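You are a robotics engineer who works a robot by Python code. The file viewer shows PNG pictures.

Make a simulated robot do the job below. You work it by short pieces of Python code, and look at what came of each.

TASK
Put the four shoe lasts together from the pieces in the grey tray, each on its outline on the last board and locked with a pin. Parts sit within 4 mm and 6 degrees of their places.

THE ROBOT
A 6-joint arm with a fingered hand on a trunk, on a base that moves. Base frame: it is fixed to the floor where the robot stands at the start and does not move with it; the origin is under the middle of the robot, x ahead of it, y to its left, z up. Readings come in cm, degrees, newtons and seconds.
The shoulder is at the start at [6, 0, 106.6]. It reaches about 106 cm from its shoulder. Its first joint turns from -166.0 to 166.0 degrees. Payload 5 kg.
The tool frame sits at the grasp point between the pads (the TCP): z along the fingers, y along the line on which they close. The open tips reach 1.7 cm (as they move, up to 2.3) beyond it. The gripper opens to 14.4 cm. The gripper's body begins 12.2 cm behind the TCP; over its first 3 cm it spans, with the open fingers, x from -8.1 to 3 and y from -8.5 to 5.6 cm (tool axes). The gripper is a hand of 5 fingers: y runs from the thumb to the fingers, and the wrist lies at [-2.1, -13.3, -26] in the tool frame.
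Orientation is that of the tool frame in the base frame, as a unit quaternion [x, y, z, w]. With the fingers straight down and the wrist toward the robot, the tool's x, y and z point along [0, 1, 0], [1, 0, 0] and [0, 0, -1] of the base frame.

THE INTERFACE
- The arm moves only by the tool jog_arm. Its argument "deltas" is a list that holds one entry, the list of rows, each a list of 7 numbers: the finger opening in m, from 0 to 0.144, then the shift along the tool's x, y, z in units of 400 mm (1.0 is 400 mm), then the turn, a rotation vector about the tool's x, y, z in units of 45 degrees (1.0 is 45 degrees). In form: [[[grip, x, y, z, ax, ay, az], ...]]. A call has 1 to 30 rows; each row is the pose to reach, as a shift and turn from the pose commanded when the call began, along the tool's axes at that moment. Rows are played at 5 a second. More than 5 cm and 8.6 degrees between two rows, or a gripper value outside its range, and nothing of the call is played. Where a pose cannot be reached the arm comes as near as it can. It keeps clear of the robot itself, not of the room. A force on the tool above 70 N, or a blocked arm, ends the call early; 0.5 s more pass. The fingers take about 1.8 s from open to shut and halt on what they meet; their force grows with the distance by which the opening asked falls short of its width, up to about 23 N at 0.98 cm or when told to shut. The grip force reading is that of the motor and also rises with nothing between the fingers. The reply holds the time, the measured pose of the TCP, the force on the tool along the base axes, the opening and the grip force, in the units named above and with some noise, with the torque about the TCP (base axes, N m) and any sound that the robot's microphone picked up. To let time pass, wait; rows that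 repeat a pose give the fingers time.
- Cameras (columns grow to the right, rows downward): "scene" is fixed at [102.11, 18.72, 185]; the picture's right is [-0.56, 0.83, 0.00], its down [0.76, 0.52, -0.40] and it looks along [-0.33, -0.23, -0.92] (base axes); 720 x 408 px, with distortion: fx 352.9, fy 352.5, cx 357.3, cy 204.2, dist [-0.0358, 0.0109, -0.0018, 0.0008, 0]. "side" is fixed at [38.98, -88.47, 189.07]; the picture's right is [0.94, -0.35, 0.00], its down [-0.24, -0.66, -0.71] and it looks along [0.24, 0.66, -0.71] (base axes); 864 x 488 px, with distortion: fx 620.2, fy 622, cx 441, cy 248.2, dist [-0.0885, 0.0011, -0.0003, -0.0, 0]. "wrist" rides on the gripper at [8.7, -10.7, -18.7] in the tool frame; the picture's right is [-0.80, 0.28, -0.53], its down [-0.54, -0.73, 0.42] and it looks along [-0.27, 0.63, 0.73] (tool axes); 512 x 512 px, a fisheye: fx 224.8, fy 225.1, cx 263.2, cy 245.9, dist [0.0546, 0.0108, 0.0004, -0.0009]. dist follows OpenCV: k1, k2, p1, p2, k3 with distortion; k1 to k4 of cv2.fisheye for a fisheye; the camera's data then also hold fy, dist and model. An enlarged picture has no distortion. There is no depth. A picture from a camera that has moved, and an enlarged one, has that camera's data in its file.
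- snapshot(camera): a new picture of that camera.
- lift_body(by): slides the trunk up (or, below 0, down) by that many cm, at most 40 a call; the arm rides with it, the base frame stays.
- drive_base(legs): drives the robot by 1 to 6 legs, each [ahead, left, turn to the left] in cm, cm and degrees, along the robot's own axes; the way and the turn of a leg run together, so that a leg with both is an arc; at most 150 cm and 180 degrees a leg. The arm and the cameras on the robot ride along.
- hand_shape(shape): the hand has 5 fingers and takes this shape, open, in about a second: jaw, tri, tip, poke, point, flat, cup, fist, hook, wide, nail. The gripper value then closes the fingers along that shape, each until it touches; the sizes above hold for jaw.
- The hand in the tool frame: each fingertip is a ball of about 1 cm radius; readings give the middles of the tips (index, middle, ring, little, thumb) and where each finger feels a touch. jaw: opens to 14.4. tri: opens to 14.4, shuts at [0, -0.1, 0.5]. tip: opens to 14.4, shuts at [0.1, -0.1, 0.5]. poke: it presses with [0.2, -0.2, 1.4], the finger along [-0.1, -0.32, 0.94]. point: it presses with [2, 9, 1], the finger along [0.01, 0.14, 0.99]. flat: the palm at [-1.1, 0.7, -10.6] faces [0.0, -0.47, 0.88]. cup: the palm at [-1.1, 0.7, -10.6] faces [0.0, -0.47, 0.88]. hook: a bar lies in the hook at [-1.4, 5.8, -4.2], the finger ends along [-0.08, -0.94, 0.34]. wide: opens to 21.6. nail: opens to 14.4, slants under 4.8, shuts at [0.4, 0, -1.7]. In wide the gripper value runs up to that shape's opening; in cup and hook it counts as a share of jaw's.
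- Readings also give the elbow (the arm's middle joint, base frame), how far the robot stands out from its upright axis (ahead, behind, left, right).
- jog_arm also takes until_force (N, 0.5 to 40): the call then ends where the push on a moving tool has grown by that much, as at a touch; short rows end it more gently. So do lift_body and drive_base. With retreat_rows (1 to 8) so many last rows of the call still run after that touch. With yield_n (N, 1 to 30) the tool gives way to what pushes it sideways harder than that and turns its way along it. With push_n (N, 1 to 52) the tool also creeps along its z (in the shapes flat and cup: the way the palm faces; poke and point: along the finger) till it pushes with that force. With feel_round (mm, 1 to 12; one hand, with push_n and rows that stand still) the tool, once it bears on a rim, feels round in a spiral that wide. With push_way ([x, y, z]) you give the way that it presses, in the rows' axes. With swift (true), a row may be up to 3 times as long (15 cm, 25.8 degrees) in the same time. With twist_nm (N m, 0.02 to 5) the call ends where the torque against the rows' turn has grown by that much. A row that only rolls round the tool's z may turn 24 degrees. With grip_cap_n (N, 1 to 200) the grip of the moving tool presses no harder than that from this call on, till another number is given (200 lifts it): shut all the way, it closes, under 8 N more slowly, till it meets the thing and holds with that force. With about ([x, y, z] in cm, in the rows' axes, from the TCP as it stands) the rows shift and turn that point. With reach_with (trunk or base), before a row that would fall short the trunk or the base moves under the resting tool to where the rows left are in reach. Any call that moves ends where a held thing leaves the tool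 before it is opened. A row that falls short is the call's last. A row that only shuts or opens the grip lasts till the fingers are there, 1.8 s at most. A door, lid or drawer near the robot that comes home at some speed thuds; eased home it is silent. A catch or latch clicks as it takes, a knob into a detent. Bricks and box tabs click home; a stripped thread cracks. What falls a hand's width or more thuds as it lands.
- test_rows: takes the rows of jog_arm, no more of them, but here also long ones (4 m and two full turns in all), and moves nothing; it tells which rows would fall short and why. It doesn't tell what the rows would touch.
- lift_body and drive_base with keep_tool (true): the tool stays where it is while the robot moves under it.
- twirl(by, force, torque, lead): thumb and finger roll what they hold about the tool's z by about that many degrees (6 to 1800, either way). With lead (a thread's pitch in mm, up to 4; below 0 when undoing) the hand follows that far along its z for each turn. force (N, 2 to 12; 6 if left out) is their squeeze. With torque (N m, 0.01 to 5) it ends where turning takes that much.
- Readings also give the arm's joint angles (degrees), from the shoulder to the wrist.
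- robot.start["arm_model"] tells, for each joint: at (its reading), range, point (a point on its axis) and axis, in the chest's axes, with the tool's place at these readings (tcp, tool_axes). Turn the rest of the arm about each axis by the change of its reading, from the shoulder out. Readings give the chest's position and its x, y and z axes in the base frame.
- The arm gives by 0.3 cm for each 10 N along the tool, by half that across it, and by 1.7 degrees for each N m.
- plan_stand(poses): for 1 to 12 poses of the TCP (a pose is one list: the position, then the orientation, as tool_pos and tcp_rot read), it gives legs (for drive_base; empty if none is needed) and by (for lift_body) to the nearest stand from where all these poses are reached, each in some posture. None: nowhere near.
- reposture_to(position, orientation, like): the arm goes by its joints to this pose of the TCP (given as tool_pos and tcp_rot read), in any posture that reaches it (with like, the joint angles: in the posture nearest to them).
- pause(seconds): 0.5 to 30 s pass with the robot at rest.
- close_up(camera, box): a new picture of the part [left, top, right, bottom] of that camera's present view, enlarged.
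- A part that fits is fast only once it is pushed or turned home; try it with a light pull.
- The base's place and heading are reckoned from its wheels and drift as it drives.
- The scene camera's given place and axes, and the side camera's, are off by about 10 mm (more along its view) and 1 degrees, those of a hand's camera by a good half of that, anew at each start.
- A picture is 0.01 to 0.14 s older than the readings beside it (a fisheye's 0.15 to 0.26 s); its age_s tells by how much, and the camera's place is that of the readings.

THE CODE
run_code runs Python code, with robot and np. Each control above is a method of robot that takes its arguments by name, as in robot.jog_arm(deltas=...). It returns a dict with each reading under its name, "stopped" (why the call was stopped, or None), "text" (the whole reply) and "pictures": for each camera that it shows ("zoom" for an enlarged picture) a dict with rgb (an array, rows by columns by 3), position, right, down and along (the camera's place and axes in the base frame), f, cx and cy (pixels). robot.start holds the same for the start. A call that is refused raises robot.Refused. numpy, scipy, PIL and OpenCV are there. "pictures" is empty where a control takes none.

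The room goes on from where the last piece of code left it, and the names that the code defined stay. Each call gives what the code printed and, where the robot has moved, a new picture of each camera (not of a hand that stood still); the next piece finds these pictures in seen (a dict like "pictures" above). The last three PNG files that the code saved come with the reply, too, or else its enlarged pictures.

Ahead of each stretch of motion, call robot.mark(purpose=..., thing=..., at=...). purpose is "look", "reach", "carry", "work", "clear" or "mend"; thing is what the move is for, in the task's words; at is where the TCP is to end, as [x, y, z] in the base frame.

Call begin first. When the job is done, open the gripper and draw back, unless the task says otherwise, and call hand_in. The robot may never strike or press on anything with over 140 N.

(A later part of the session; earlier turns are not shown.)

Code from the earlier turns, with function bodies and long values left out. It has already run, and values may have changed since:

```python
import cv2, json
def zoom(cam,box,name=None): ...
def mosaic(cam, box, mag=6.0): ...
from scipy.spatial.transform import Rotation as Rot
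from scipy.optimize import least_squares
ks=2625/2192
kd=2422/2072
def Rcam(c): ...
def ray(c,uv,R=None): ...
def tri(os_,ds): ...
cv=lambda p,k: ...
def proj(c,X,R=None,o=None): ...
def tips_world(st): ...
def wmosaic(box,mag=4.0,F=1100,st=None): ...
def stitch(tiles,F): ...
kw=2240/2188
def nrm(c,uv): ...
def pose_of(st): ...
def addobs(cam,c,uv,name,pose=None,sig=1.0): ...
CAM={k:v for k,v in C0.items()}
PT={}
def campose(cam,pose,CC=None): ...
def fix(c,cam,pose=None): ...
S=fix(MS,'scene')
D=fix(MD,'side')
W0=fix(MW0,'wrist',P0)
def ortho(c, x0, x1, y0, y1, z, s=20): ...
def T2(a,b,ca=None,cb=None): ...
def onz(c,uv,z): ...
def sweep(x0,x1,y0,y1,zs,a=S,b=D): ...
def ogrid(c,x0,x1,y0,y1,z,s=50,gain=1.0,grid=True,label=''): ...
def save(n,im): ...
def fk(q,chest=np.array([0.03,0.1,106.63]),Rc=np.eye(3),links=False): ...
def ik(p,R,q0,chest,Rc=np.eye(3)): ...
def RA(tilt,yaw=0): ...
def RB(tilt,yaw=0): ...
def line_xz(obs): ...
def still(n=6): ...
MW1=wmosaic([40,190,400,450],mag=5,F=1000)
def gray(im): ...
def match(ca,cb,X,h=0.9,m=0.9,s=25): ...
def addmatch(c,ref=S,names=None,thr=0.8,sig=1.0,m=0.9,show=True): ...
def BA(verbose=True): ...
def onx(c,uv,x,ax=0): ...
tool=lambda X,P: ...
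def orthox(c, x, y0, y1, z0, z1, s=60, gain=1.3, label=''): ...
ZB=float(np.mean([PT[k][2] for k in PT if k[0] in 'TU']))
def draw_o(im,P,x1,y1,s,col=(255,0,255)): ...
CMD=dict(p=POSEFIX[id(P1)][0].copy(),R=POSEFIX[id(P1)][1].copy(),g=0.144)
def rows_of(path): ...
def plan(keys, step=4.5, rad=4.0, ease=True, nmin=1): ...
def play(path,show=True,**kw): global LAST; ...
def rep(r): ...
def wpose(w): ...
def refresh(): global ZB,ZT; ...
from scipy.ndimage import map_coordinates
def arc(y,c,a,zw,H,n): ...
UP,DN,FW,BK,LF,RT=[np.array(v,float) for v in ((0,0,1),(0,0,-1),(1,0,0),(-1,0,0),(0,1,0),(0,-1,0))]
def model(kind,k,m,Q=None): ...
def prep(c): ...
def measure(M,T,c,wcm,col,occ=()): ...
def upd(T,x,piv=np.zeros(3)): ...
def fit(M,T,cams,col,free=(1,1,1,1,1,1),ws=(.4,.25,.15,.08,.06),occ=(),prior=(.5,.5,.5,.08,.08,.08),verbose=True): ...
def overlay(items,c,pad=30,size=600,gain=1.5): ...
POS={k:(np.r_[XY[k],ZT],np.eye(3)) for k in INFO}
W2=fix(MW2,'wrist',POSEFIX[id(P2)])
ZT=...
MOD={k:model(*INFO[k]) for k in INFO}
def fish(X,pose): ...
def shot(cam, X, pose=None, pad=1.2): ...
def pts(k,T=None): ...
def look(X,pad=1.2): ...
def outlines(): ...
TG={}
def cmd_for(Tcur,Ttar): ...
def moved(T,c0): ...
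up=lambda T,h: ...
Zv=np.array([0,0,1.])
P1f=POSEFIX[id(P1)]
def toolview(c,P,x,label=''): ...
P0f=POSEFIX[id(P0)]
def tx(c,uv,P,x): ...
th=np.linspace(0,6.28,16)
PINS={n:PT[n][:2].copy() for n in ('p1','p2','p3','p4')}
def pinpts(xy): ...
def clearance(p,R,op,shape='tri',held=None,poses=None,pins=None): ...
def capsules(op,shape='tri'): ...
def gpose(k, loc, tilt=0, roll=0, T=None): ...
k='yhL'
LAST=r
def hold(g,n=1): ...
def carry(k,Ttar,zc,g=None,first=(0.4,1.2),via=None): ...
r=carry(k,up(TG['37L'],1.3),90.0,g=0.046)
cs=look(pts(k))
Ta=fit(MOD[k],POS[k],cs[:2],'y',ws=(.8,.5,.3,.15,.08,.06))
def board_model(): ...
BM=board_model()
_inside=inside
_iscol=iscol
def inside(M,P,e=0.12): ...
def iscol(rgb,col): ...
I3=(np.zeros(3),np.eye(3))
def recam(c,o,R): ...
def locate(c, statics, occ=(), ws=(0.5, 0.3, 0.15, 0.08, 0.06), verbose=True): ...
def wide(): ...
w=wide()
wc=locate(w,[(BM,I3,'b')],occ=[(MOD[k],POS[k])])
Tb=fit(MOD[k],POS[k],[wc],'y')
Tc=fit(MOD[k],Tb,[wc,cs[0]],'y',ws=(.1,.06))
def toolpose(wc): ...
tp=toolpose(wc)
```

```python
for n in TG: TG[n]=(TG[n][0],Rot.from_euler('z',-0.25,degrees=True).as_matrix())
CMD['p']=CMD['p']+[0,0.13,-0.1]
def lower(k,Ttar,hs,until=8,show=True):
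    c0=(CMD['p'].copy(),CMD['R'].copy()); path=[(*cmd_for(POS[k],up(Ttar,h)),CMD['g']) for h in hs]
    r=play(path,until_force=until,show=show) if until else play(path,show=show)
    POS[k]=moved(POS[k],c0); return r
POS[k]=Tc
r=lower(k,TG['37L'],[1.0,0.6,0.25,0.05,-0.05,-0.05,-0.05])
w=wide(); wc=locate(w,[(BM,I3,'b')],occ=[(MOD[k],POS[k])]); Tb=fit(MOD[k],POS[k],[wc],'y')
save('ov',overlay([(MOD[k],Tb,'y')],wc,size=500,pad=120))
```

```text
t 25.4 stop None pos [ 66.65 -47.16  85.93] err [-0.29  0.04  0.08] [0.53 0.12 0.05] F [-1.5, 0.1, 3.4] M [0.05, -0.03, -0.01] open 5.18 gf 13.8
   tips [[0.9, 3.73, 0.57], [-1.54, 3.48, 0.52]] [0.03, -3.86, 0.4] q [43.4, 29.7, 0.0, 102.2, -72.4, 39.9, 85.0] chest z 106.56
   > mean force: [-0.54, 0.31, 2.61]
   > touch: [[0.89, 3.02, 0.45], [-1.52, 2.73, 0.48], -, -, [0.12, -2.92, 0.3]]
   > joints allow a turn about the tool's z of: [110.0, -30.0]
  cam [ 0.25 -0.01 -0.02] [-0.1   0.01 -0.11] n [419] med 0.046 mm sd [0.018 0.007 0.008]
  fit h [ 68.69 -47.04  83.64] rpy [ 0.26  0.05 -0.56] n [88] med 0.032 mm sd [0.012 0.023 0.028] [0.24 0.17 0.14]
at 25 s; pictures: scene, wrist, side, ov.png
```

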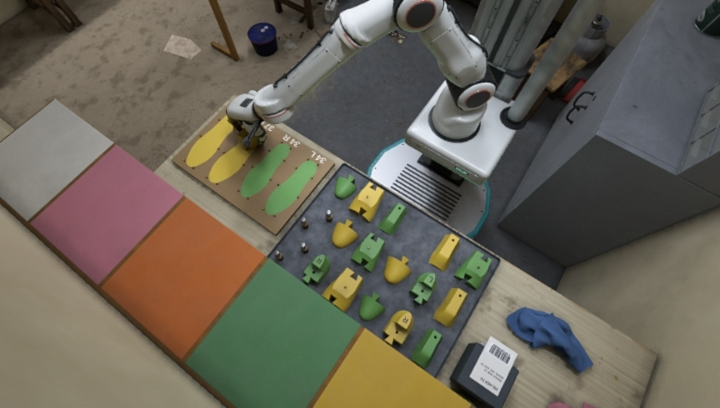

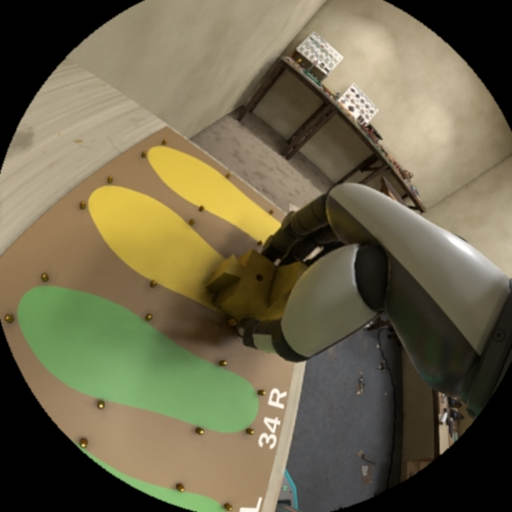

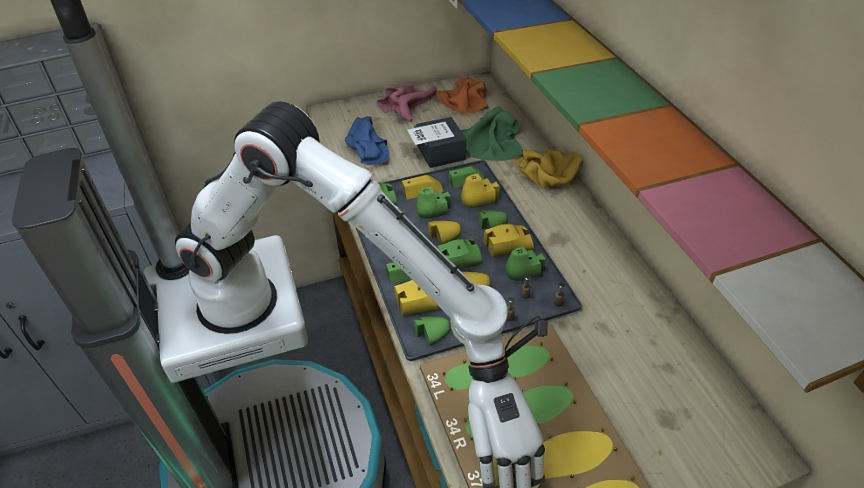

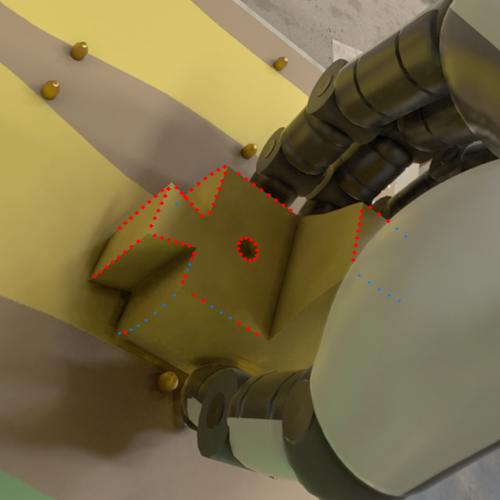

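```python
POS['yhL']=(np.r_[Tb[0][:2],ZB],Rot.from_euler('z',-0.5,degrees=True).as_matrix())
def depart(gopen,zsafe,p,R,op,hover,thing,prev,nopen=2,first=(0.6,1.8),dxy=(0,0)):
    a=CMD['p'].copy(); Ra=CMD['R'].copy()
    robot.mark(purpose='clear',thing=prev,at=[float(a[0]),float(a[1]),float(zsafe)])
    path=hold(gopen,nopen)+[(a+h*Zv,Ra,gopen) for h in first]
    sv=dict(CMD); CMD.update(p=path[-1][0],g=gopen); h=p+hover*Zv
    path+=plan([(np.r_[a[:2]+dxy,zsafe],Ra,gopen),(np.r_[h[:2],max(zsafe,h[2]+.5)],R,op),(h,R,op)],step=4.9,rad=3.0); CMD.update(sv)
    n=nopen+len(first)+2
    if len(path)>30 or True:
        # one flowing call where it fits
        if len(path)<=30:
            robot.mark(purpose='reach',thing=thing,at=p.tolist()); return play(path)
        r=play(path[:max(nopen,len(path)-30)],show=False)
        if r['stopped']: rep(r); return r
        robot.mark(purpose='reach',thing=thing,at=p.tolist()); return play(path[max(nopen,len(path)-30):])
def release(gopen,thing,n=1):
    robot.mark(purpose='clear',thing=thing,at=CMD['p'].tolist()); return play(hold(gopen,n),show=False)
def refit(k,cams=None,show=True,**kw):
    cs=[shot('scene',pts(k)),shot('side',pts(k))] if cams is None else cams
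    occ=[(MOD[j],POS[j]) for j in POS if j!=k and np.linalg.norm(POS[j][0]-POS[k][0])<15]
    print(k,end=''); T=fit(MOD[k],POS[k],cs,k[0],occ=occ,**kw); return T,cs
def traycam(near):
    w=wide(); st=[(MOD[j],POS[j],j[0]) for j in POS if np.linalg.norm(POS[j][0]-near)<24]
    wc=locate(w,st); tp=toolpose(wc)
    print('  tool by vision - cmd',(tp[0]-CMD['p']).round(2),np.degrees(Rot.from_matrix(tp[1]@CMD['R'].T).as_rotvec()).round(2),' - reading',(tp[0]-LAST['tool_pos']).round(2))
    return wc,tp
k='ghL'; p,R=gpose(k,(-1.75,0,1.95),roll=6); print(clearance(p,R,6.1,'jaw',k))
release(0.067,'heel piece of last 37 L')
r=depart(0.067,94.8,p,R,0.061,3.0,'heel piece of last 34 L','heel piece of last 37 L',nopen=0)
T,cs=refit('yhL',free=(1,1,1,0,0,1)); POS['yhL']=T
wc,tp=traycam(p)
save('ov',np.hstack([overlay([(MOD['yhL'],T,'y')],c,size=400,pad=80) for c in cs]+[overlay([(MOD[k],POS[k],k[0])],wc,size=400,pad=120)]))
```

```text
{'ytB': (0.39, 'middle')}
t 32.4 stop None pos [77.4  24.63 88.03] err [ 0.11 -0.15 -0.03] [-0.07 -0.01 -0.02] F [-0.7, 0.5, -0.3] M [0.02, 0.01, 0.01] open 6.1 gf 0.1
   tips [[0.97, 3.94, 0.57], [-1.49, 4.12, 0.69]] [0.0, -4.2, 0.41] q [-35.7, 36.6, 0.0, 88.1, -65.7, 102.4, 105.9] chest z 106.58
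   > joints allow a turn about the tool's z of: [100.0, -100.0]
yhL  fit h [ 68.7  -47.06  83.59] rpy [ 0.    0.   -0.18] n [106, 90] med 0.048 mm sd [0.003 0.003 0.005] [0.   0.   0.07]
  cam [-0.02  0.03 -0.03] [-0.03  0.12 -0.08] n [52, 87, 133, 94, 92, 42, 7, 103, 102, 42] med 0.102 mm sd [0.009 0.005 0.006]
  tool by vision - cmd [ 0.04 -0.12 -0.03] [-0.1   0.11 -0.1 ]  - reading [-0.07  0.03 -0.01]
at 32 s; pictures: scene, wrist, side, ov.png
```

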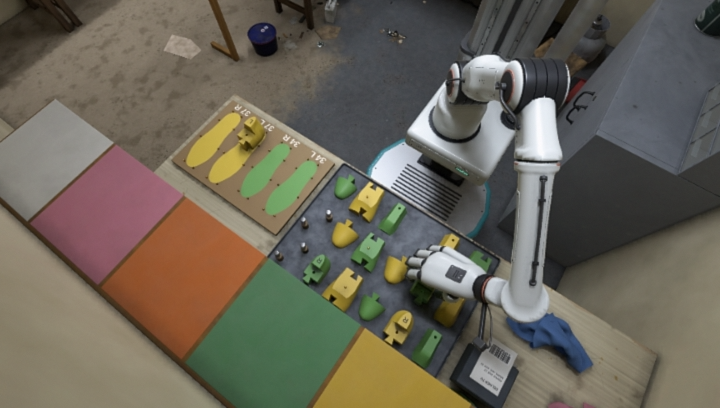

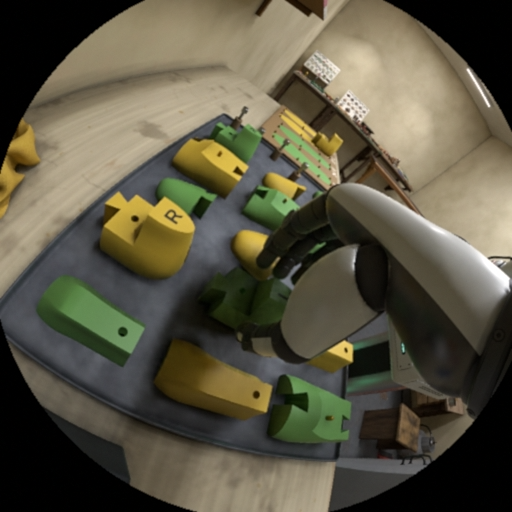

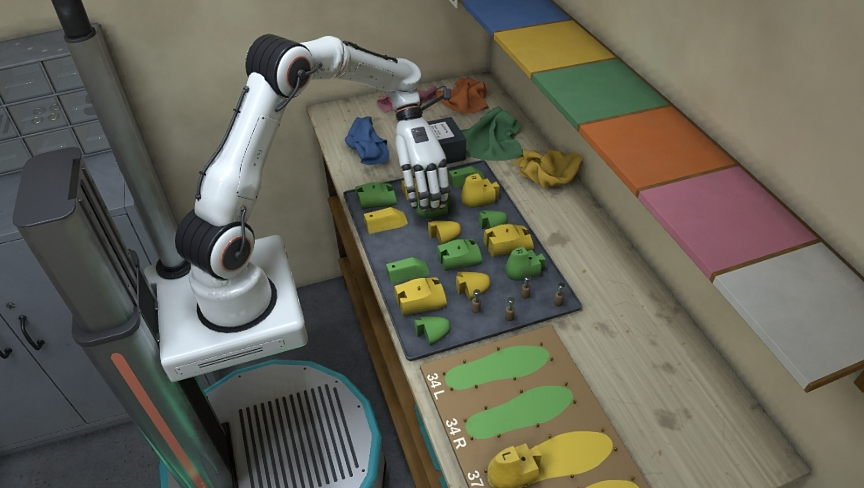

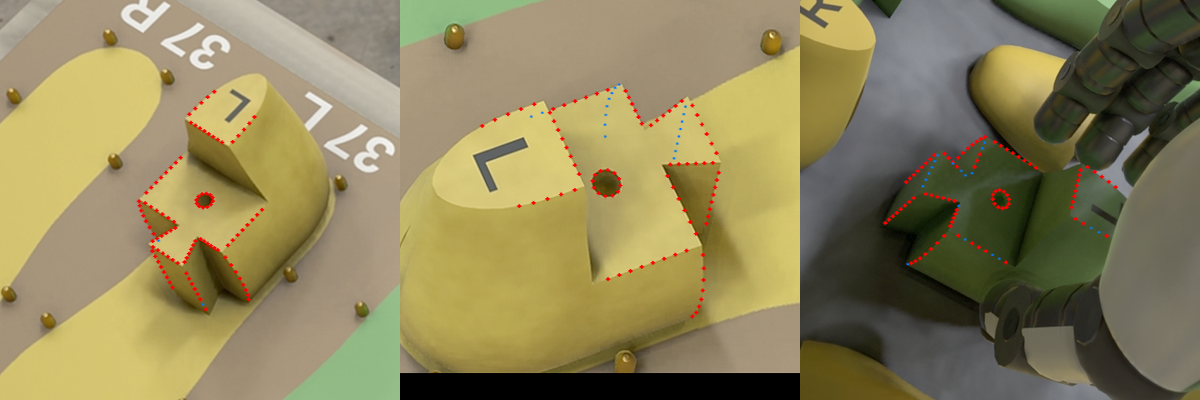

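```python
ZP=83.58
for n in TG: TG[n][0][2]=ZP
def grasp(p,R,gclose,tp=None,n=3,**kw):
    if tp is not None: CMD['p']=tp[0].copy()
    path=plan([(p,R,CMD['g'])],step=1.6); path+=[(p,R,CMD['g'])]+[(p,R,gclose)]*n
    return play(path,**kw)
def boardcam(k,extra=()):
    w=wide(); st=[(BM,I3,'b')]+[(MOD[j],POS[j],j[0]) for j in POS if j!=k and POS[j][0][1]<-20]
    wc=locate(w,st,occ=[(MOD[k],POS[k])] if k else []); tp=toolpose(wc)
    print('  tool by vision - cmd',(tp[0]-CMD['p']).round(2),np.degrees(Rot.from_matrix(tp[1]@CMD['R'].T).as_rotvec()).round(2),' - reading',(tp[0]-LAST['tool_pos']).round(2))
    return wc,tp
def diff(T,Tt): return ((T[0]-Tt[0]).round(2),np.degrees(Rot.from_matrix(T[1]@Tt[1].T).as_rotvec()).round(2))
r=grasp(p,R,0.041,tp)
wc,tp=traycam(p); T,_=refit(k,[wc]); POS[k]=T
if r['grasp_force']>9 and not r['stopped']:
    robot.mark(purpose='carry',thing='heel piece of last 34 L',at=cmd_for(POS[k],TG['34L'])[0].tolist())
    r=carry(k,up(TG['34L'],1.3),90.3,via=[(71,2)])
    wc,tp=boardcam(k); T,_=refit(k,[wc]); POS[k]=T; print(diff(T,TG['34L']))
save('ov',overlay([(MOD[k],T,k[0])],wc,size=500,pad=120))
```

```text
t 35.7 stop None pos [77.14 24.85 85.14] err [-0.15  0.07  0.08] [-0.07 -0.01 -0.02] F [0.0, 0.2, 0.8] M [0.0, 0.01, 0.01] open 4.58 gf 12.9
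   tips [[0.77, 3.4, 0.6], [-1.66, 3.27, 0.63]] [0.01, -3.56, 0.38] q [-36.0, 38.9, 0.0, 88.8, -64.3, 99.3, 109.2] chest z 106.57
   > mean force: [0.13, -0.12, -0.02]
   > touch: [[0.93, 2.72, 0.68], [-1.56, 2.56, 0.63], -, -, [0.12, -2.67, 0.47]]
   > joints allow a turn about the tool's z of: [100.0, -100.0]
  cam [ 0.1  -0.15 -0.05] [-0.11  0.11 -0.08] n [24, 88, 130, 102, 69, 36, 0, 99, 105, 47] med 0.098 mm sd [0.008 0.004 0.006]
  tool by vision - cmd [-0.1  -0.1   0.08] [-0.18  0.1  -0.1 ]  - reading [ 0.05 -0.17 -0.01]
ghL  fit h [78.72 24.75 82.65] rpy [ 0.22  0.24 -0.27] n [46] med 0.036 mm sd [0.018 0.033 0.037] [0.59 0.39 0.4 ]
t 40.1 stop None pos [ 66.61 -25.02  87.22] err [-0.26  0.01 -0.06] [ 0.26  0.24 -0.05] F [0.6, 0.2, -2.4] M [-0.03, -0.02, 0.02] open 4.58 gf 11.5
   tips [[1.0, 3.36, 0.71], [-1.66, 3.27, 0.63]] [0.01, -3.56, 0.38] q [20.5, 12.2, 0.0, 127.2, -79.0, 52.1, 106.2] chest z 106.6
   > touch: [[0.98, 2.7, 0.67], [-1.41, 2.52, 0.63], -, -, [0.08, -2.7, 0.4]]
   > joints allow a turn about the tool's z of: [160.0, -50.0]
expected [ 68.31 -25.06  84.88]
  cam [0.25 0.02 0.02] [-0.07  0.05 -0.11] n [352, 94] med 0.05 mm sd [0.024 0.006 0.012]
  tool by vision - cmd [-0.05  0.02 -0.02] [ 0.19  0.29 -0.16]  - reading [0.21 0.02 0.04]
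ghL  fit h [ 68.44 -24.92  84.76] rpy [ 0.31 -0.07  0.37] n [87] med 0.032 mm sd [0.012 0.024 0.028] [0.23 0.17 0.14]
(array([0.13, 0.14, 1.18]), array([ 0.31, -0.07,  0.62]))
at 40 s; pictures: scene, wrist, side, ov.png
```

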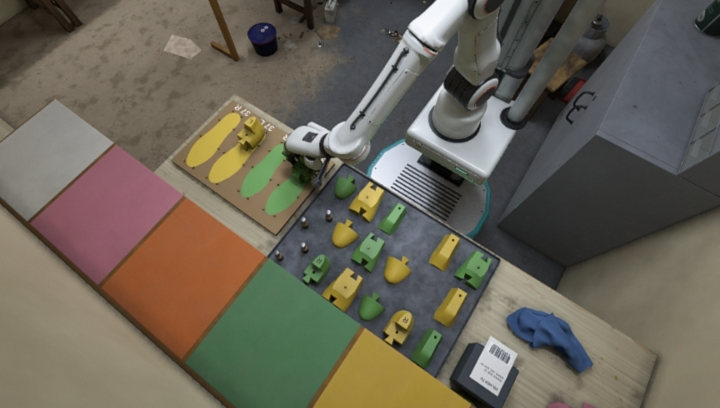

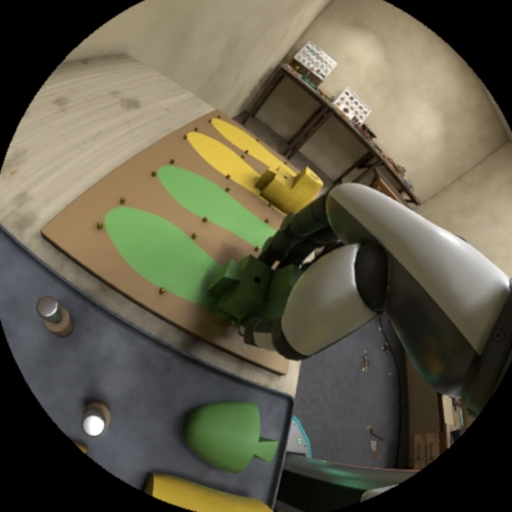

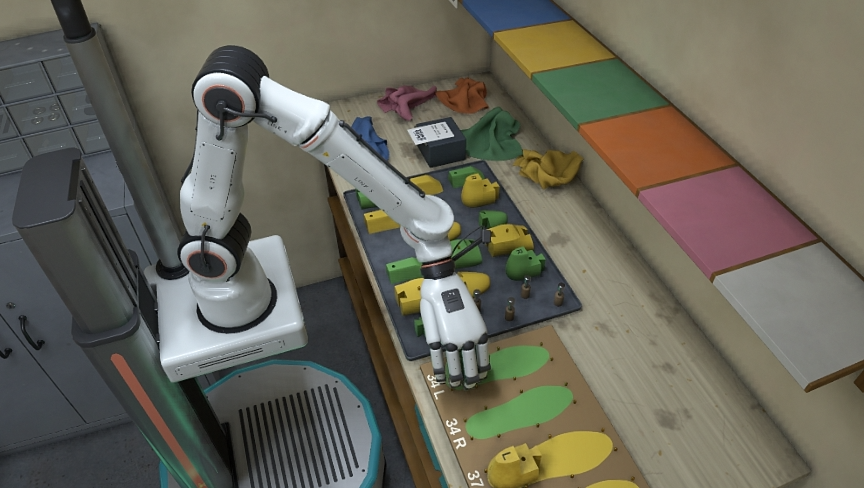

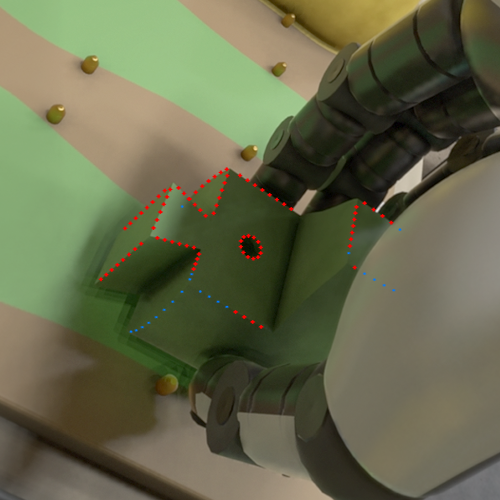

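```python
print('shelf lower edge',line_xz([(D,cv((1567,246),kd)),(D,cv((1963,680),kd)),(W0,cv((1643,155),kw)),(W0,cv((1893,410),kw))]))
print('shelf upper edge',line_xz([(D,cv((1580,207),kd)),(S,cv((571,905),ks)),(W0,cv((1680,120),kw))]))
r=lower(k,TG['34L'],[0.9,0.55,0.25,0.05,-0.05,-0.05,-0.05])
wc,tp=boardcam(k); T,_=refit(k,[wc]); POS[k]=T; print(diff(T,TG['34L']))
w=fix(wmosaic([130,0,330,130],mag=2.5,F=300),'wrist',pose_of(LAST))
def fray(uv,pose):
    w=robot.start['pictures']['wrist']; K=np.array([[w['f'],0,w['cx']],[0,w['fy'],w['cy']],[0,0,1]]); xy=cv2.fisheye.undistortPoints(np.array([[uv]],float),K,np.array(w['dist']))[0,0]
    o,R=campose('wrist',pose); d=R.T@np.r_[xy,1]; return o,d/np.linalg.norm(d)
a=fray((307,120),P0f); b=fray((310,155),P1f); print('bracket low end',tri([a[0],b[0]],[a[1],b[1]]))
a=fray((325,103),P0f); b=fray((339,157),P1f); print('bracket other end',tri([a[0],b[0]],[a[1],b[1]]))
a=fray((325,100),P0f); b=fray((328,136),P1f); print('bracket top',tri([a[0],b[0]],[a[1],b[1]]))
save('ov',np.hstack([cv2.resize(MW1['rgb'][:10,:10],(1,300))[:,:0],cv2.resize(robot.start['pictures']['wrist']['rgb'][60:160,270:370],(300,300),interpolation=cv2.INTER_CUBIC)]))
```

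```text
shelf lower edge [ 97.8 120.4]
shelf upper edge [ 97.8 122.2]
t 41.7 stop None pos [ 66.52 -24.96  85.95] err [-0.22  0.17 -0.11] [0.11 0.02 0.  ] F [1.5, -0.8, 2.4] M [-0.01, 0.02, 0.01] open 4.62 gf 11.5
   tips [[0.82, 3.42, 0.62], [-1.66, 3.27, 0.63]] [0.01, -3.56, 0.38] q [20.4, 13.7, 0.0, 127.7, -81.1, 51.6, 109.8] chest z 106.61
   > mean force: [0.37, -0.12, 0.12]
   > touch: [[0.94, 2.67, 0.75], [-1.52, 2.52, 0.62], -, -, [0.04, -2.73, 0.44]]
   > joints allow a turn about the tool's z of: [150.0, -50.0]
  cam [ 0.18 -0.09  0.16] [-0.02 -0.08 -0.03] n [344, 92] med 0.051 mm sd [0.023 0.006 0.013]
  tool by vision - cmd [-0.03  0.09  0.04] [ 0.09 -0.06 -0.03]  - reading [ 0.19 -0.09  0.15]
ghL  fit h [ 68.32 -25.01  83.6 ] rpy [ 0.08  0.09 -0.35] n [84] med 0.026 mm sd [0.012 0.025 0.029] [0.23 0.17 0.14]
(array([0.01, 0.06, 0.02]), array([ 0.08,  0.09, -0.1 ]))
bracket low end (array([118.61969494,   9.53017018, 107.87429408]), np.float64(0.3273203124149856))
bracket other end (array([ 95.68032473,  11.32504846, 120.87526776]), np.float64(0.271239194678958))
bracket top (array([112.08949675,  10.76388298, 117.62012827]), np.float64(1.0388148544304519))
at 42 s; pictures: scene, wrist, side, ov.png
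```

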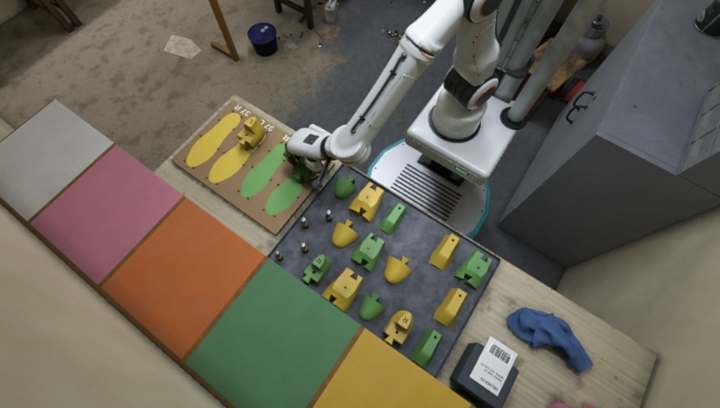

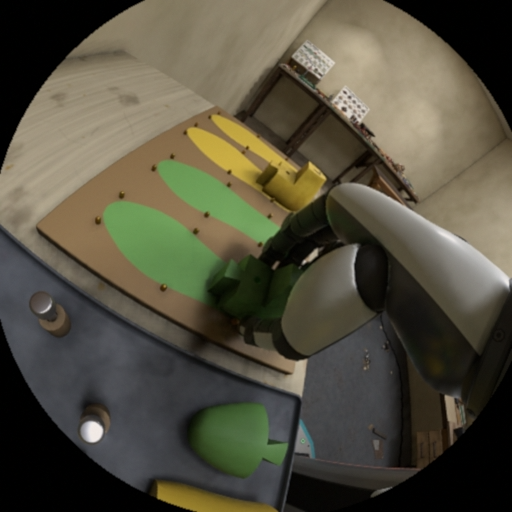

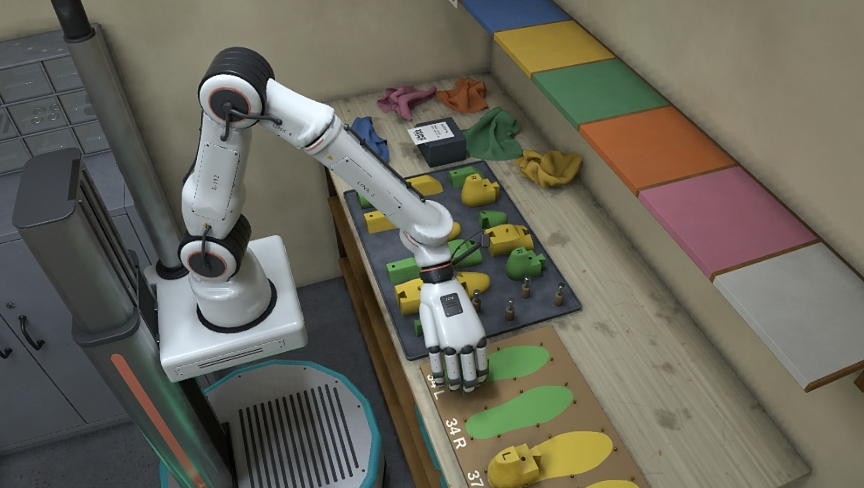

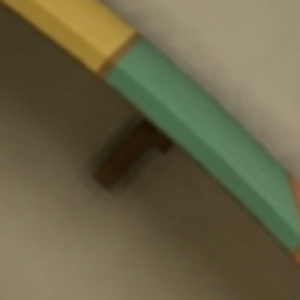

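```python
release(0.061,'heel piece of last 34 L')
k='yhR'; p,R=gpose(k,(-1.75,0,2.05),roll=5); print(clearance(p,R,6.6,'jaw',k))
r=depart(0.061,94.0,p,R,0.066,3.0,'heel piece of last 37 R','heel piece of last 34 L',nopen=0)
T,cs=refit('ghL',free=(1,1,1,0,0,1)); POS['ghL']=T
wc,tp=traycam(p)
save('ov',np.hstack([overlay([(MOD['ghL'],T,'g')],c,size=400,pad=80) for c in cs]+[overlay([(MOD[k],POS[k],k[0])],wc,size=400,pad=120)]))
```

```text
{'gtB': (0.69, 'middle')}
t 48.0 stop None pos [90.02 24.55 88.17] err [-0.09 -0.19  0.01] [ 0.07  0.1  -0.13] F [0.1, 0.6, -0.1] M [-0.04, -0.02, -0.03] open 6.38 gf 0.0
   tips [[0.84, 4.29, 0.56], [-1.6, 4.3, 0.58]] [0.0, -4.45, 0.42] q [-29.4, 54.2, 0.0, 56.7, -72.6, 112.8, 88.5] chest z 106.51
   > joints allow a turn about the tool's z of: [20.0, -100.0]
ghL  fit h [ 68.3  -25.02  83.55] rpy [ 0.08  0.09 -0.49] n [108, 89] med 0.065 mm sd [0.003 0.004 0.006] [0.   0.   0.08]
  cam [0.12 0.01 0.04] [-0.05 -0.05 -0.13] n [88, 98, 10, 0, 107, 96] med 0.116 mm sd [0.015 0.01  0.014]
  tool by vision - cmd [ 0.01 -0.18  0.05] [ 0.02  0.06 -0.26]  - reading [0.11 0.01 0.04]
at 48 s; pictures: scene, wrist, side, ov.png
```

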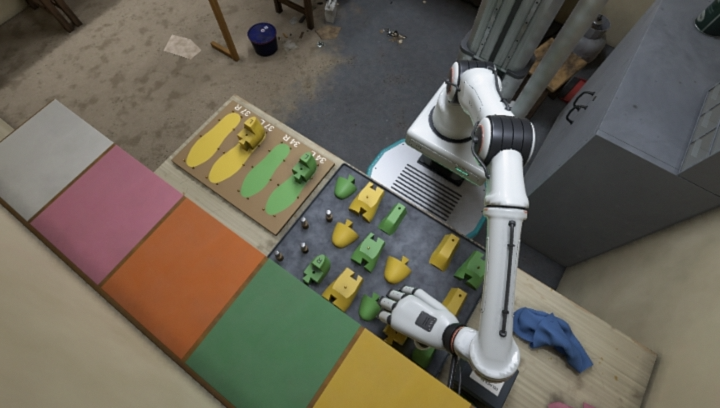

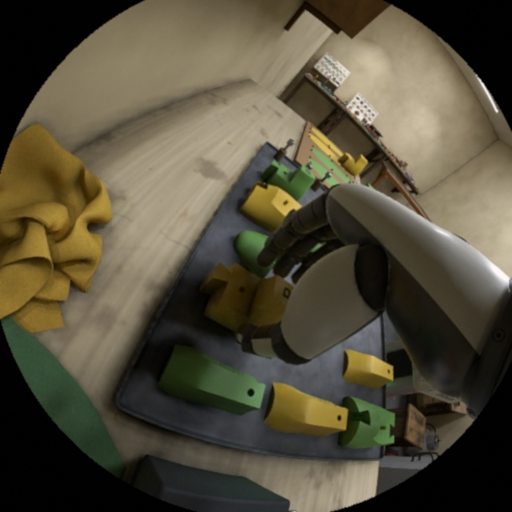

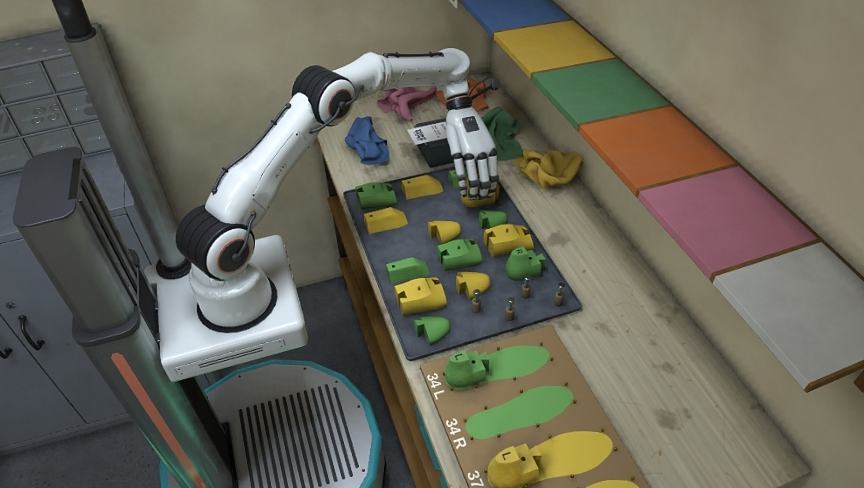

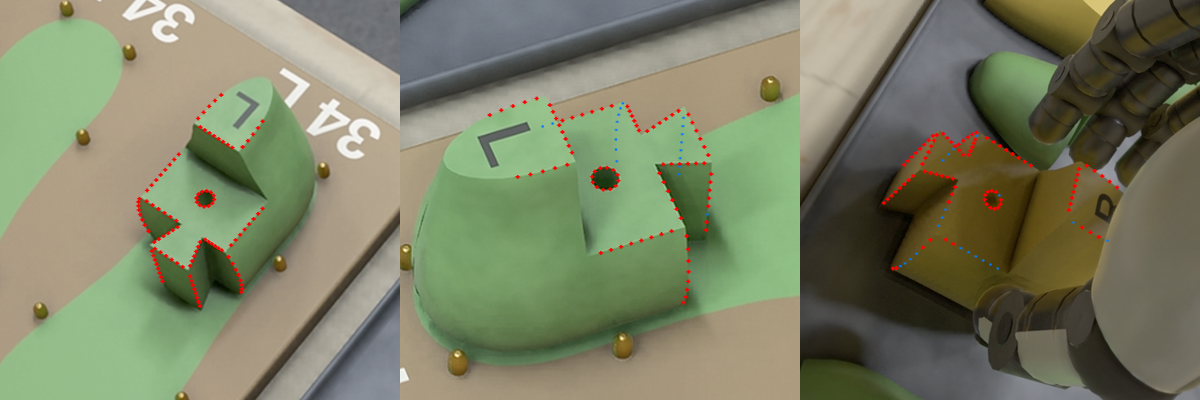

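```python
POS['ghL']=(np.r_[POS['ghL'][0][:2],83.56],Rot.from_euler('z',-0.49,degrees=True).as_matrix())
r=grasp(p,R,0.046,tp)
wc,tp=traycam(p); T,_=refit(k,[wc]); POS[k]=T
if r['grasp_force']>9 and not r['stopped']:
    robot.mark(purpose='carry',thing='heel piece of last 37 R',at=cmd_for(POS[k],TG['37R'])[0].tolist())
    r=carry(k,up(TG['37R'],1.3),92.7)
    wc,tp=boardcam(k); T,_=refit(k,[wc],ws=(.6,.4,.25,.15,.08,.06)); POS[k]=T; print(diff(T,TG['37R']))
save('ov',overlay([(MOD[k],T,k[0])],wc,size=500,pad=120))
```

```text
t 50.6 stop None pos [90.1  25.05 85.06] err [-0.01  0.31 -0.1 ] [-0.04  0.1  -0.25] F [1.3, 0.0, 0.4] M [-0.03, -0.03, 0.0] open 5.14 gf 14.3
   tips [[0.92, 3.65, 0.6], [-1.49, 3.62, 0.58]] [0.03, -3.71, 0.38] q [-29.7, 56.5, 0.0, 57.1, -71.0, 109.9, 91.8] chest z 106.52
   > mean force: [-0.16, -0.04, -0.13]
   > touch: [[0.96, 2.99, 0.67], [-1.51, 2.81, 0.62], -, -, [0.09, -2.92, 0.33]]
   > joints allow a turn about the tool's z of: [20.0, -100.0]
  cam [-0.07 -0.26  0.12] [ 0.12 -0.2  -0.08] n [46, 98, 3, 0, 103, 99] med 0.12 mm sd [0.015 0.011 0.018]
  tool by vision - cmd [-0.04  0.1  -0.03] [ 0.08 -0.1  -0.33]  - reading [-0.02 -0.21  0.07]
yhR  fit h [91.85 24.99 82.76] rpy [ 0.81 -0.    0.62] n [90] med 0.048 mm sd [0.012 0.024 0.028] [0.26 0.17 0.16]
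t 56.7 stop None pos [ 66.67 -58.22  86.96] err [-0.33  0.37 -0.32] [ 0.42  0.06 -0.06] F [0.1, -0.6, -2.5] M [-0.01, -0.02, 0.02] open 5.18 gf 13.8
   tips [[0.85, 3.68, 0.58], [-1.61, 3.64, 0.64]] [0.01, -3.83, 0.4] q [50.9, 39.3, 0.0, 84.8, -63.3, 37.9, 70.6] chest z 106.56
   > touch: [[0.9, 2.87, 0.58], [-1.56, 2.84, 0.76], -, -, [0.03, -2.9, 0.25]]
   > joints allow a turn about the tool's z of: [70.0, -20.0]
expected [ 68.74 -58.41  84.88]
  cam [ 0.2  -0.14  0.05] [-0.07  0.13 -0.15] n [222, 0, 105] med 0.055 mm sd [0.013 0.012 0.007]
  tool by vision - cmd [-0.19  0.23 -0.24] [ 0.35  0.19 -0.21]  - reading [ 0.13 -0.14  0.08]
yhR  fit h [ 68.62 -58.16  84.66] rpy [ 1.24 -0.28  0.27] n [94] med 0.036 mm sd [0.011 0.022 0.026] [0.24 0.17 0.16]
(array([-0.12,  0.25,  1.08]), array([ 1.24, -0.28,  0.53]))
at 57 s; pictures: scene, wrist, side, ov.png
```

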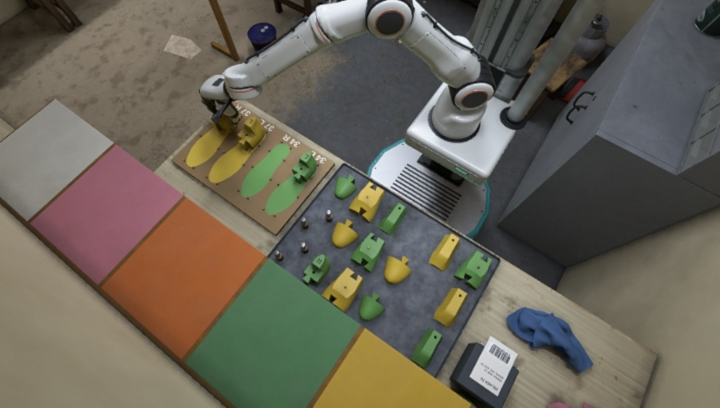

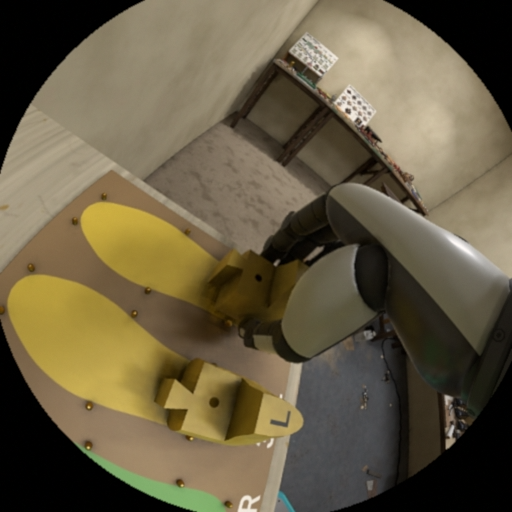

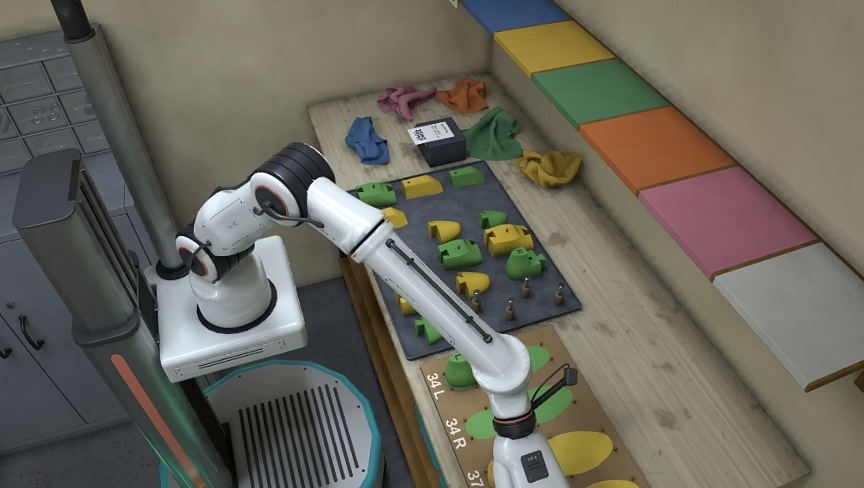

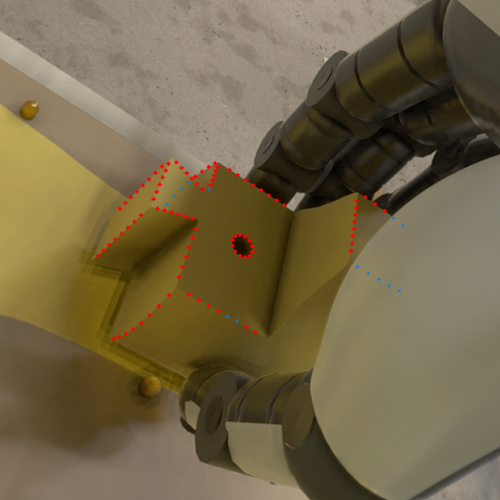

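```python
r=lower(k,TG['37R'],[0.85,0.5,0.25,0.05,-0.06,-0.06,-0.06])
wc,tp=boardcam(k); T,_=refit(k,[wc]); POS[k]=T; print(diff(T,TG['37R']))
def facing(c,xy,z0,z1,hw=1.6,s=60,gain=1.5):
    d=c['position'][:2]-xy; d/=np.linalg.norm(d); e=np.array([-d[1],d[0]])
    us=(np.arange(int(2*hw*s))+.5)/s-hw; zs=z1-(np.arange(int((z1-z0)*s))+.5)/s; U,Zz=np.meshgrid(us,zs)
    P=np.c_[xy[0]+U.ravel()*e[0],xy[1]+U.ravel()*e[1],Zz.ravel()]; uv=proj(c,P).astype(np.float32).reshape(*U.shape,2)
    im=(255*(cv2.remap(c['rgb'],uv[...,0],uv[...,1],cv2.INTER_CUBIC)/255.)**(1/gain)).astype(np.uint8)
    for z in np.arange(np.ceil(z0-ZT),z1-ZT):
        v=int((z1-ZT-z)*s); cv2.putText(im,'%d'%z,(0,v+4),0,.35,(255,255,255),1)
        for u in (-1,-.5,0,.5,1): uu=int((u+hw)*s); im[max(v-2,0):v+3,uu]=(255,0,0); im[v,uu-2:uu+3]=(255,0,0)
    return im
print({n:PT[n].round(2) for n in PINS})
save('ov',np.hstack([facing(c,PT[n][:2],ZT-1.2,ZT+8) for n in ('p1','p2','p3','p4') for c in (D,W2)]))
```

```text
t 58.4 stop None pos [ 66.83 -58.49  86.06] err [-0.29  0.28 -0.1 ] [ 0.4   0.23 -0.02] F [-0.9, 1.4, -0.2] M [0.08, -0.02, 0.0] open 5.1 gf 13.0
   tips [[0.84, 3.57, 0.6], [-1.46, 3.64, 0.62]] [0.01, -3.83, 0.4] q [50.4, 40.3, 0.0, 85.2, -67.6, 37.9, 75.5] chest z 106.57
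   > mean force: [-0.14, 0.01, -1.09]
   > touch: [[0.89, 2.91, 0.64], [-1.58, 2.71, 0.75], -, -, [0.1, -2.98, 0.24]]
   > joints allow a turn about the tool's z of: [70.0, -20.0]
  cam [ 0.24  0.04 -0.02] [-0.13  0.   -0.16] n [214, 0, 108] med 0.059 mm sd [0.012 0.012 0.007]
  tool by vision - cmd [-0.09  0.32 -0.09] [ 0.27  0.23 -0.18]  - reading [0.2  0.03 0.01]
yhR  fit h [ 68.83 -58.32  83.68] rpy [ 0.07  0.22 -0.24] n [94] med 0.044 mm sd [0.012 0.024 0.026] [0.24 0.17 0.16]
(array([0.1 , 0.09, 0.1 ]), array([0.07, 0.22, 0.01]))
{'p1': array([75.42, -9.34, 88.76]), 'p2': array([ 81.39, -13.94,  88.78]), 'p3': array([87.38, -9.38, 88.79]), 'p4': array([ 93.33, -14.  ,  88.77])}
at 58 s; pictures: scene, wrist, side, ov.png
```

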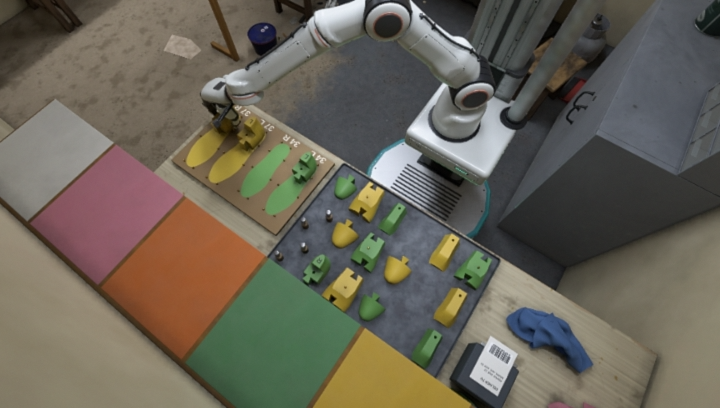

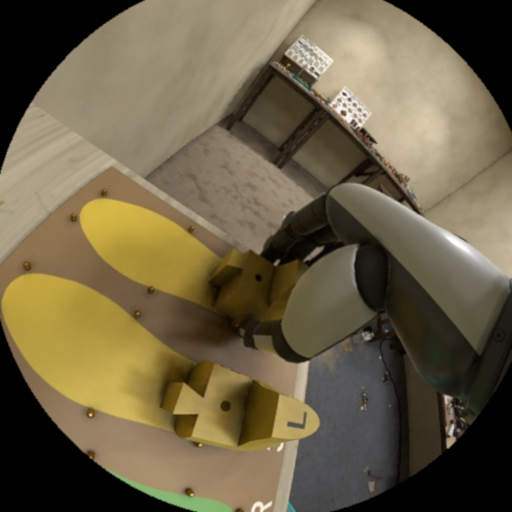

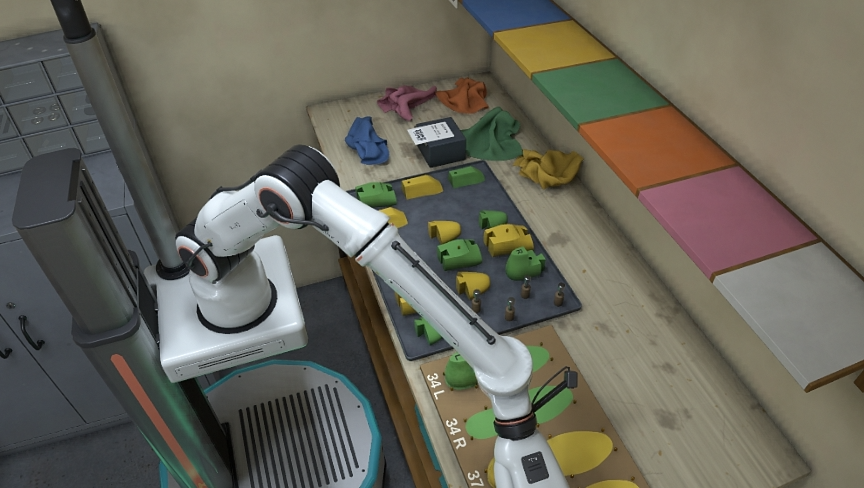

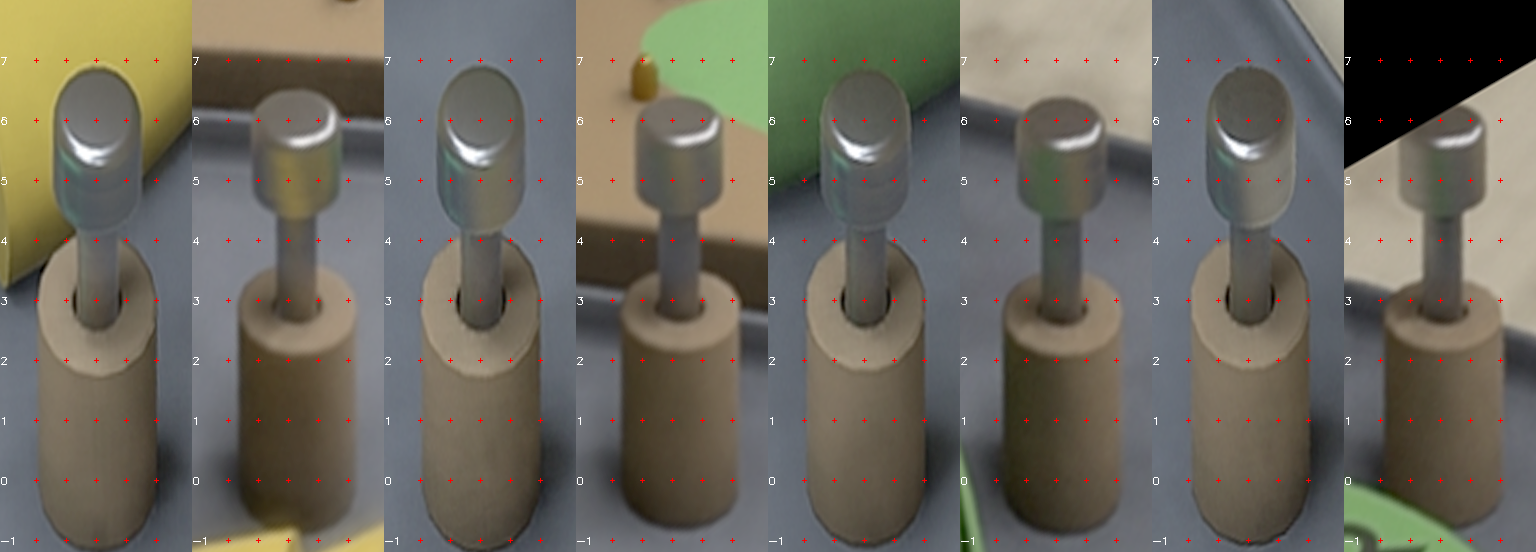

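```python
def pinpts(xy): return np.array([[xy[0]+r*np.cos(t),xy[1]+r*np.sin(t),ZT+z] for z in np.arange(0,6.2,.2) for t in th for r in [1.0 if z<3.01 else .33 if z<4.7 else .75]])
res_=[]
for x in (-1.5,-1.2,-0.9):
  for z in (2.2,2.5):
    for t in (0,-6,-10):
      for ro in (0,5):
        p,R=gpose('ghR',(x,0,z),t,ro); c=clearance(p,R,5.9,'tri','ghR'); wx=(p+R@np.array([-2.1,-13.3,-26]))[0]
        res_.append((min([v[0] for v in c.values()]+[.8]),x,z,t,ro,round(wx,1),c))
for a in sorted(res_,key=lambda a:-a[0])[:14]: print(a)
```

```text
(0.32, -1.2, 2.5, -10, 0, np.float64(93.1), {'ghR': (0.32, 'curled'), 'ymB': (0.34, 'thumb'), 'p3': (0.52, 'middle')})
(0.3, -0.9, 2.5, -10, 0, np.float64(93.3), {'ghR': (0.3, 'curled'), 'ymB': (0.37, 'thumb'), 'p3': (0.79, 'middle')})
(0.26, -1.5, 2.5, -10, 0, np.float64(92.8), {'ghR': (0.34, 'curled'), 'ymB': (0.31, 'thumb'), 'p3': (0.26, 'middle')})
(0.14, -1.2, 2.5, -6, 0, np.float64(91.2), {'ghR': (0.14, 'curled'), 'ymB': (0.33, 'thumb'), 'p3': (0.37, 'middle')})
(0.12, -0.9, 2.5, -6, 0, np.float64(91.5), {'ghR': (0.12, 'curled'), 'ymB': (0.36, 'thumb'), 'p3': (0.64, 'middle')})
(0.11, -1.5, 2.5, -6, 0, np.float64(90.9), {'ghR': (0.18, 'curled'), 'ymB': (0.29, 'thumb'), 'p3': (0.11, 'middle')})
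(0.05, -1.5, 2.2, -10, 0, np.float64(92.8), {'ghR': (0.05, 'curled'), 'ymB': (0.16, 'thumb'), 'p3': (0.28, 'middle')})
(0.02, -1.2, 2.2, -10, 0, np.float64(93.1), {'ghR': (0.02, 'curled'), 'ymB': (0.19, 'thumb'), 'p3': (0.5, 'middle')})
(0.01, -0.9, 2.2, -10, 0, np.float64(93.3), {'ghR': (0.01, 'curled'), 'ymB': (0.22, 'thumb'), 'p3': (0.72, 'middle')})
(-0.02, -0.9, 2.5, -6, 5, np.float64(91.5), {'ghR': (0.13, 'curled'), 'ymB': (-0.02, 'thumb'), 'p3': (0.7, 'middle')})
(-0.02, -0.9, 2.5, -10, 5, np.float64(93.4), {'ghR': (0.32, 'curled'), 'ymB': (-0.02, 'thumb')})
(-0.05, -1.2, 2.5, -10, 5, np.float64(93.1), {'ghR': (0.33, 'curled'), 'ymB': (-0.05, 'thumb'), 'p3': (0.58, 'middle')})
(-0.06, -1.2, 2.5, -6, 5, np.float64(91.2), {'ghR': (0.14, 'curled'), 'ymB': (-0.06, 'thumb'), 'p3': (0.44, 'middle')})
(-0.07, -1.5, 2.5, -10, 5, np.float64(92.8), {'ghR': (0.34, 'curled'), 'ymB': (-0.07, 'thumb'), 'p3': (0.34, 'middle')})
at 58 s; pictures: none, as the robot has not moved
```

```python
def shape(s):
    global LAST
    r=robot.hand_shape(shape=s); LAST=r; CMD['g']=0.144; return r
def rise(z,thing,g=None,dxy=(0,0)):
    g=CMD['g'] if g is None else g; a=CMD['p'].copy(); e=np.r_[a[:2]+dxy,z]
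    robot.mark(purpose='clear',thing=thing,at=e.tolist()); return play(plan([(e,CMD['R'],g)],step=3.5),show=False)
def approach(p,R,op,hover,zsafe,thing,dxy=(0,0)):
    h=p+hover*Zv; robot.mark(purpose='reach',thing=thing,at=p.tolist())
    return play(plan([(np.r_[h[:2]+dxy,zsafe],R,op),(h,R,op)],step=4.9,rad=2.5))
CMD['p']=CMD['p']; robot.mark(purpose='clear',thing='heel piece of last 37 R',at=CMD['p'].tolist())
r=play([(CMD['p']-0.08*Zv,CMD['R'],CMD['g']),(CMD['p']-0.08*Zv,CMD['R'],0.067)],show=False)
rise(94.8,'heel piece of last 37 R')
k='ghR'; p,R=gpose(k,(-1.2,0,2.5),-8); print(clearance(p,R,5.9,'tri',k))
robot.mark(purpose='reach',thing='heel piece of last 34 R',at=p.tolist()); shape('tri')
r=approach(p,R,0.059,4.5,93.5,'heel piece of last 34 R',dxy=(-1.5,0))
POS['yhR']=(np.r_[POS['yhR'][0][:2],ZP],Rot.from_euler('z',-0.24,degrees=True).as_matrix())
T,cs=refit('yhR',[shot('scene',pts('yhR'))],free=(1,1,0,0,0,1)); POS['yhR']=T
wc,tp=traycam(p)
save('ov',np.hstack([overlay([(MOD['yhR'],T,'y')],c,size=500,pad=80) for c in cs]+[overlay([(MOD[k],POS[k],k[0])],wc,size=500,pad=200)]))
```

```text
{'ghR': (0.23, 'curled'), 'ymB': (0.33, 'thumb'), 'p3': (0.45, 'middle')}
t 65.8 stop None pos [90.35 -2.46 90.05] err [-0.19  0.13 -0.06] [-0.15  0.15 -0.27] F [-0.7, -0.6, -0.2] M [-0.01, 0.0, -0.01] open 5.95 gf 0.1
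   tips [[1.21, 3.99, 0.54], [-1.28, 3.97, 0.6]] [-0.01, -4.08, 0.38] q [-4.8, 43.1, 0.0, 71.5, -65.7, 95.5, 75.2] chest z 106.73
   > joints allow a turn about the tool's z of: [40.0, -80.0]
yhR  fit h [ 68.85 -58.38  83.58] rpy [ 0.    0.   -0.07] n [104] med 0.046 mm sd [0.004 0.005 0.   ] [0.  0.  0.1]
  cam [0.12 0.11 0.  ] [-0.08 -0.01 -0.12] n [93, 136, 140, 51, 12, 45] med 0.072 mm sd [0.009 0.015 0.011]
  tool by vision - cmd [-0.08  0.24 -0.04] [-0.23  0.13 -0.39]  - reading [0.1  0.11 0.01]
at 66 s; pictures: scene, wrist, side, ov.png
```

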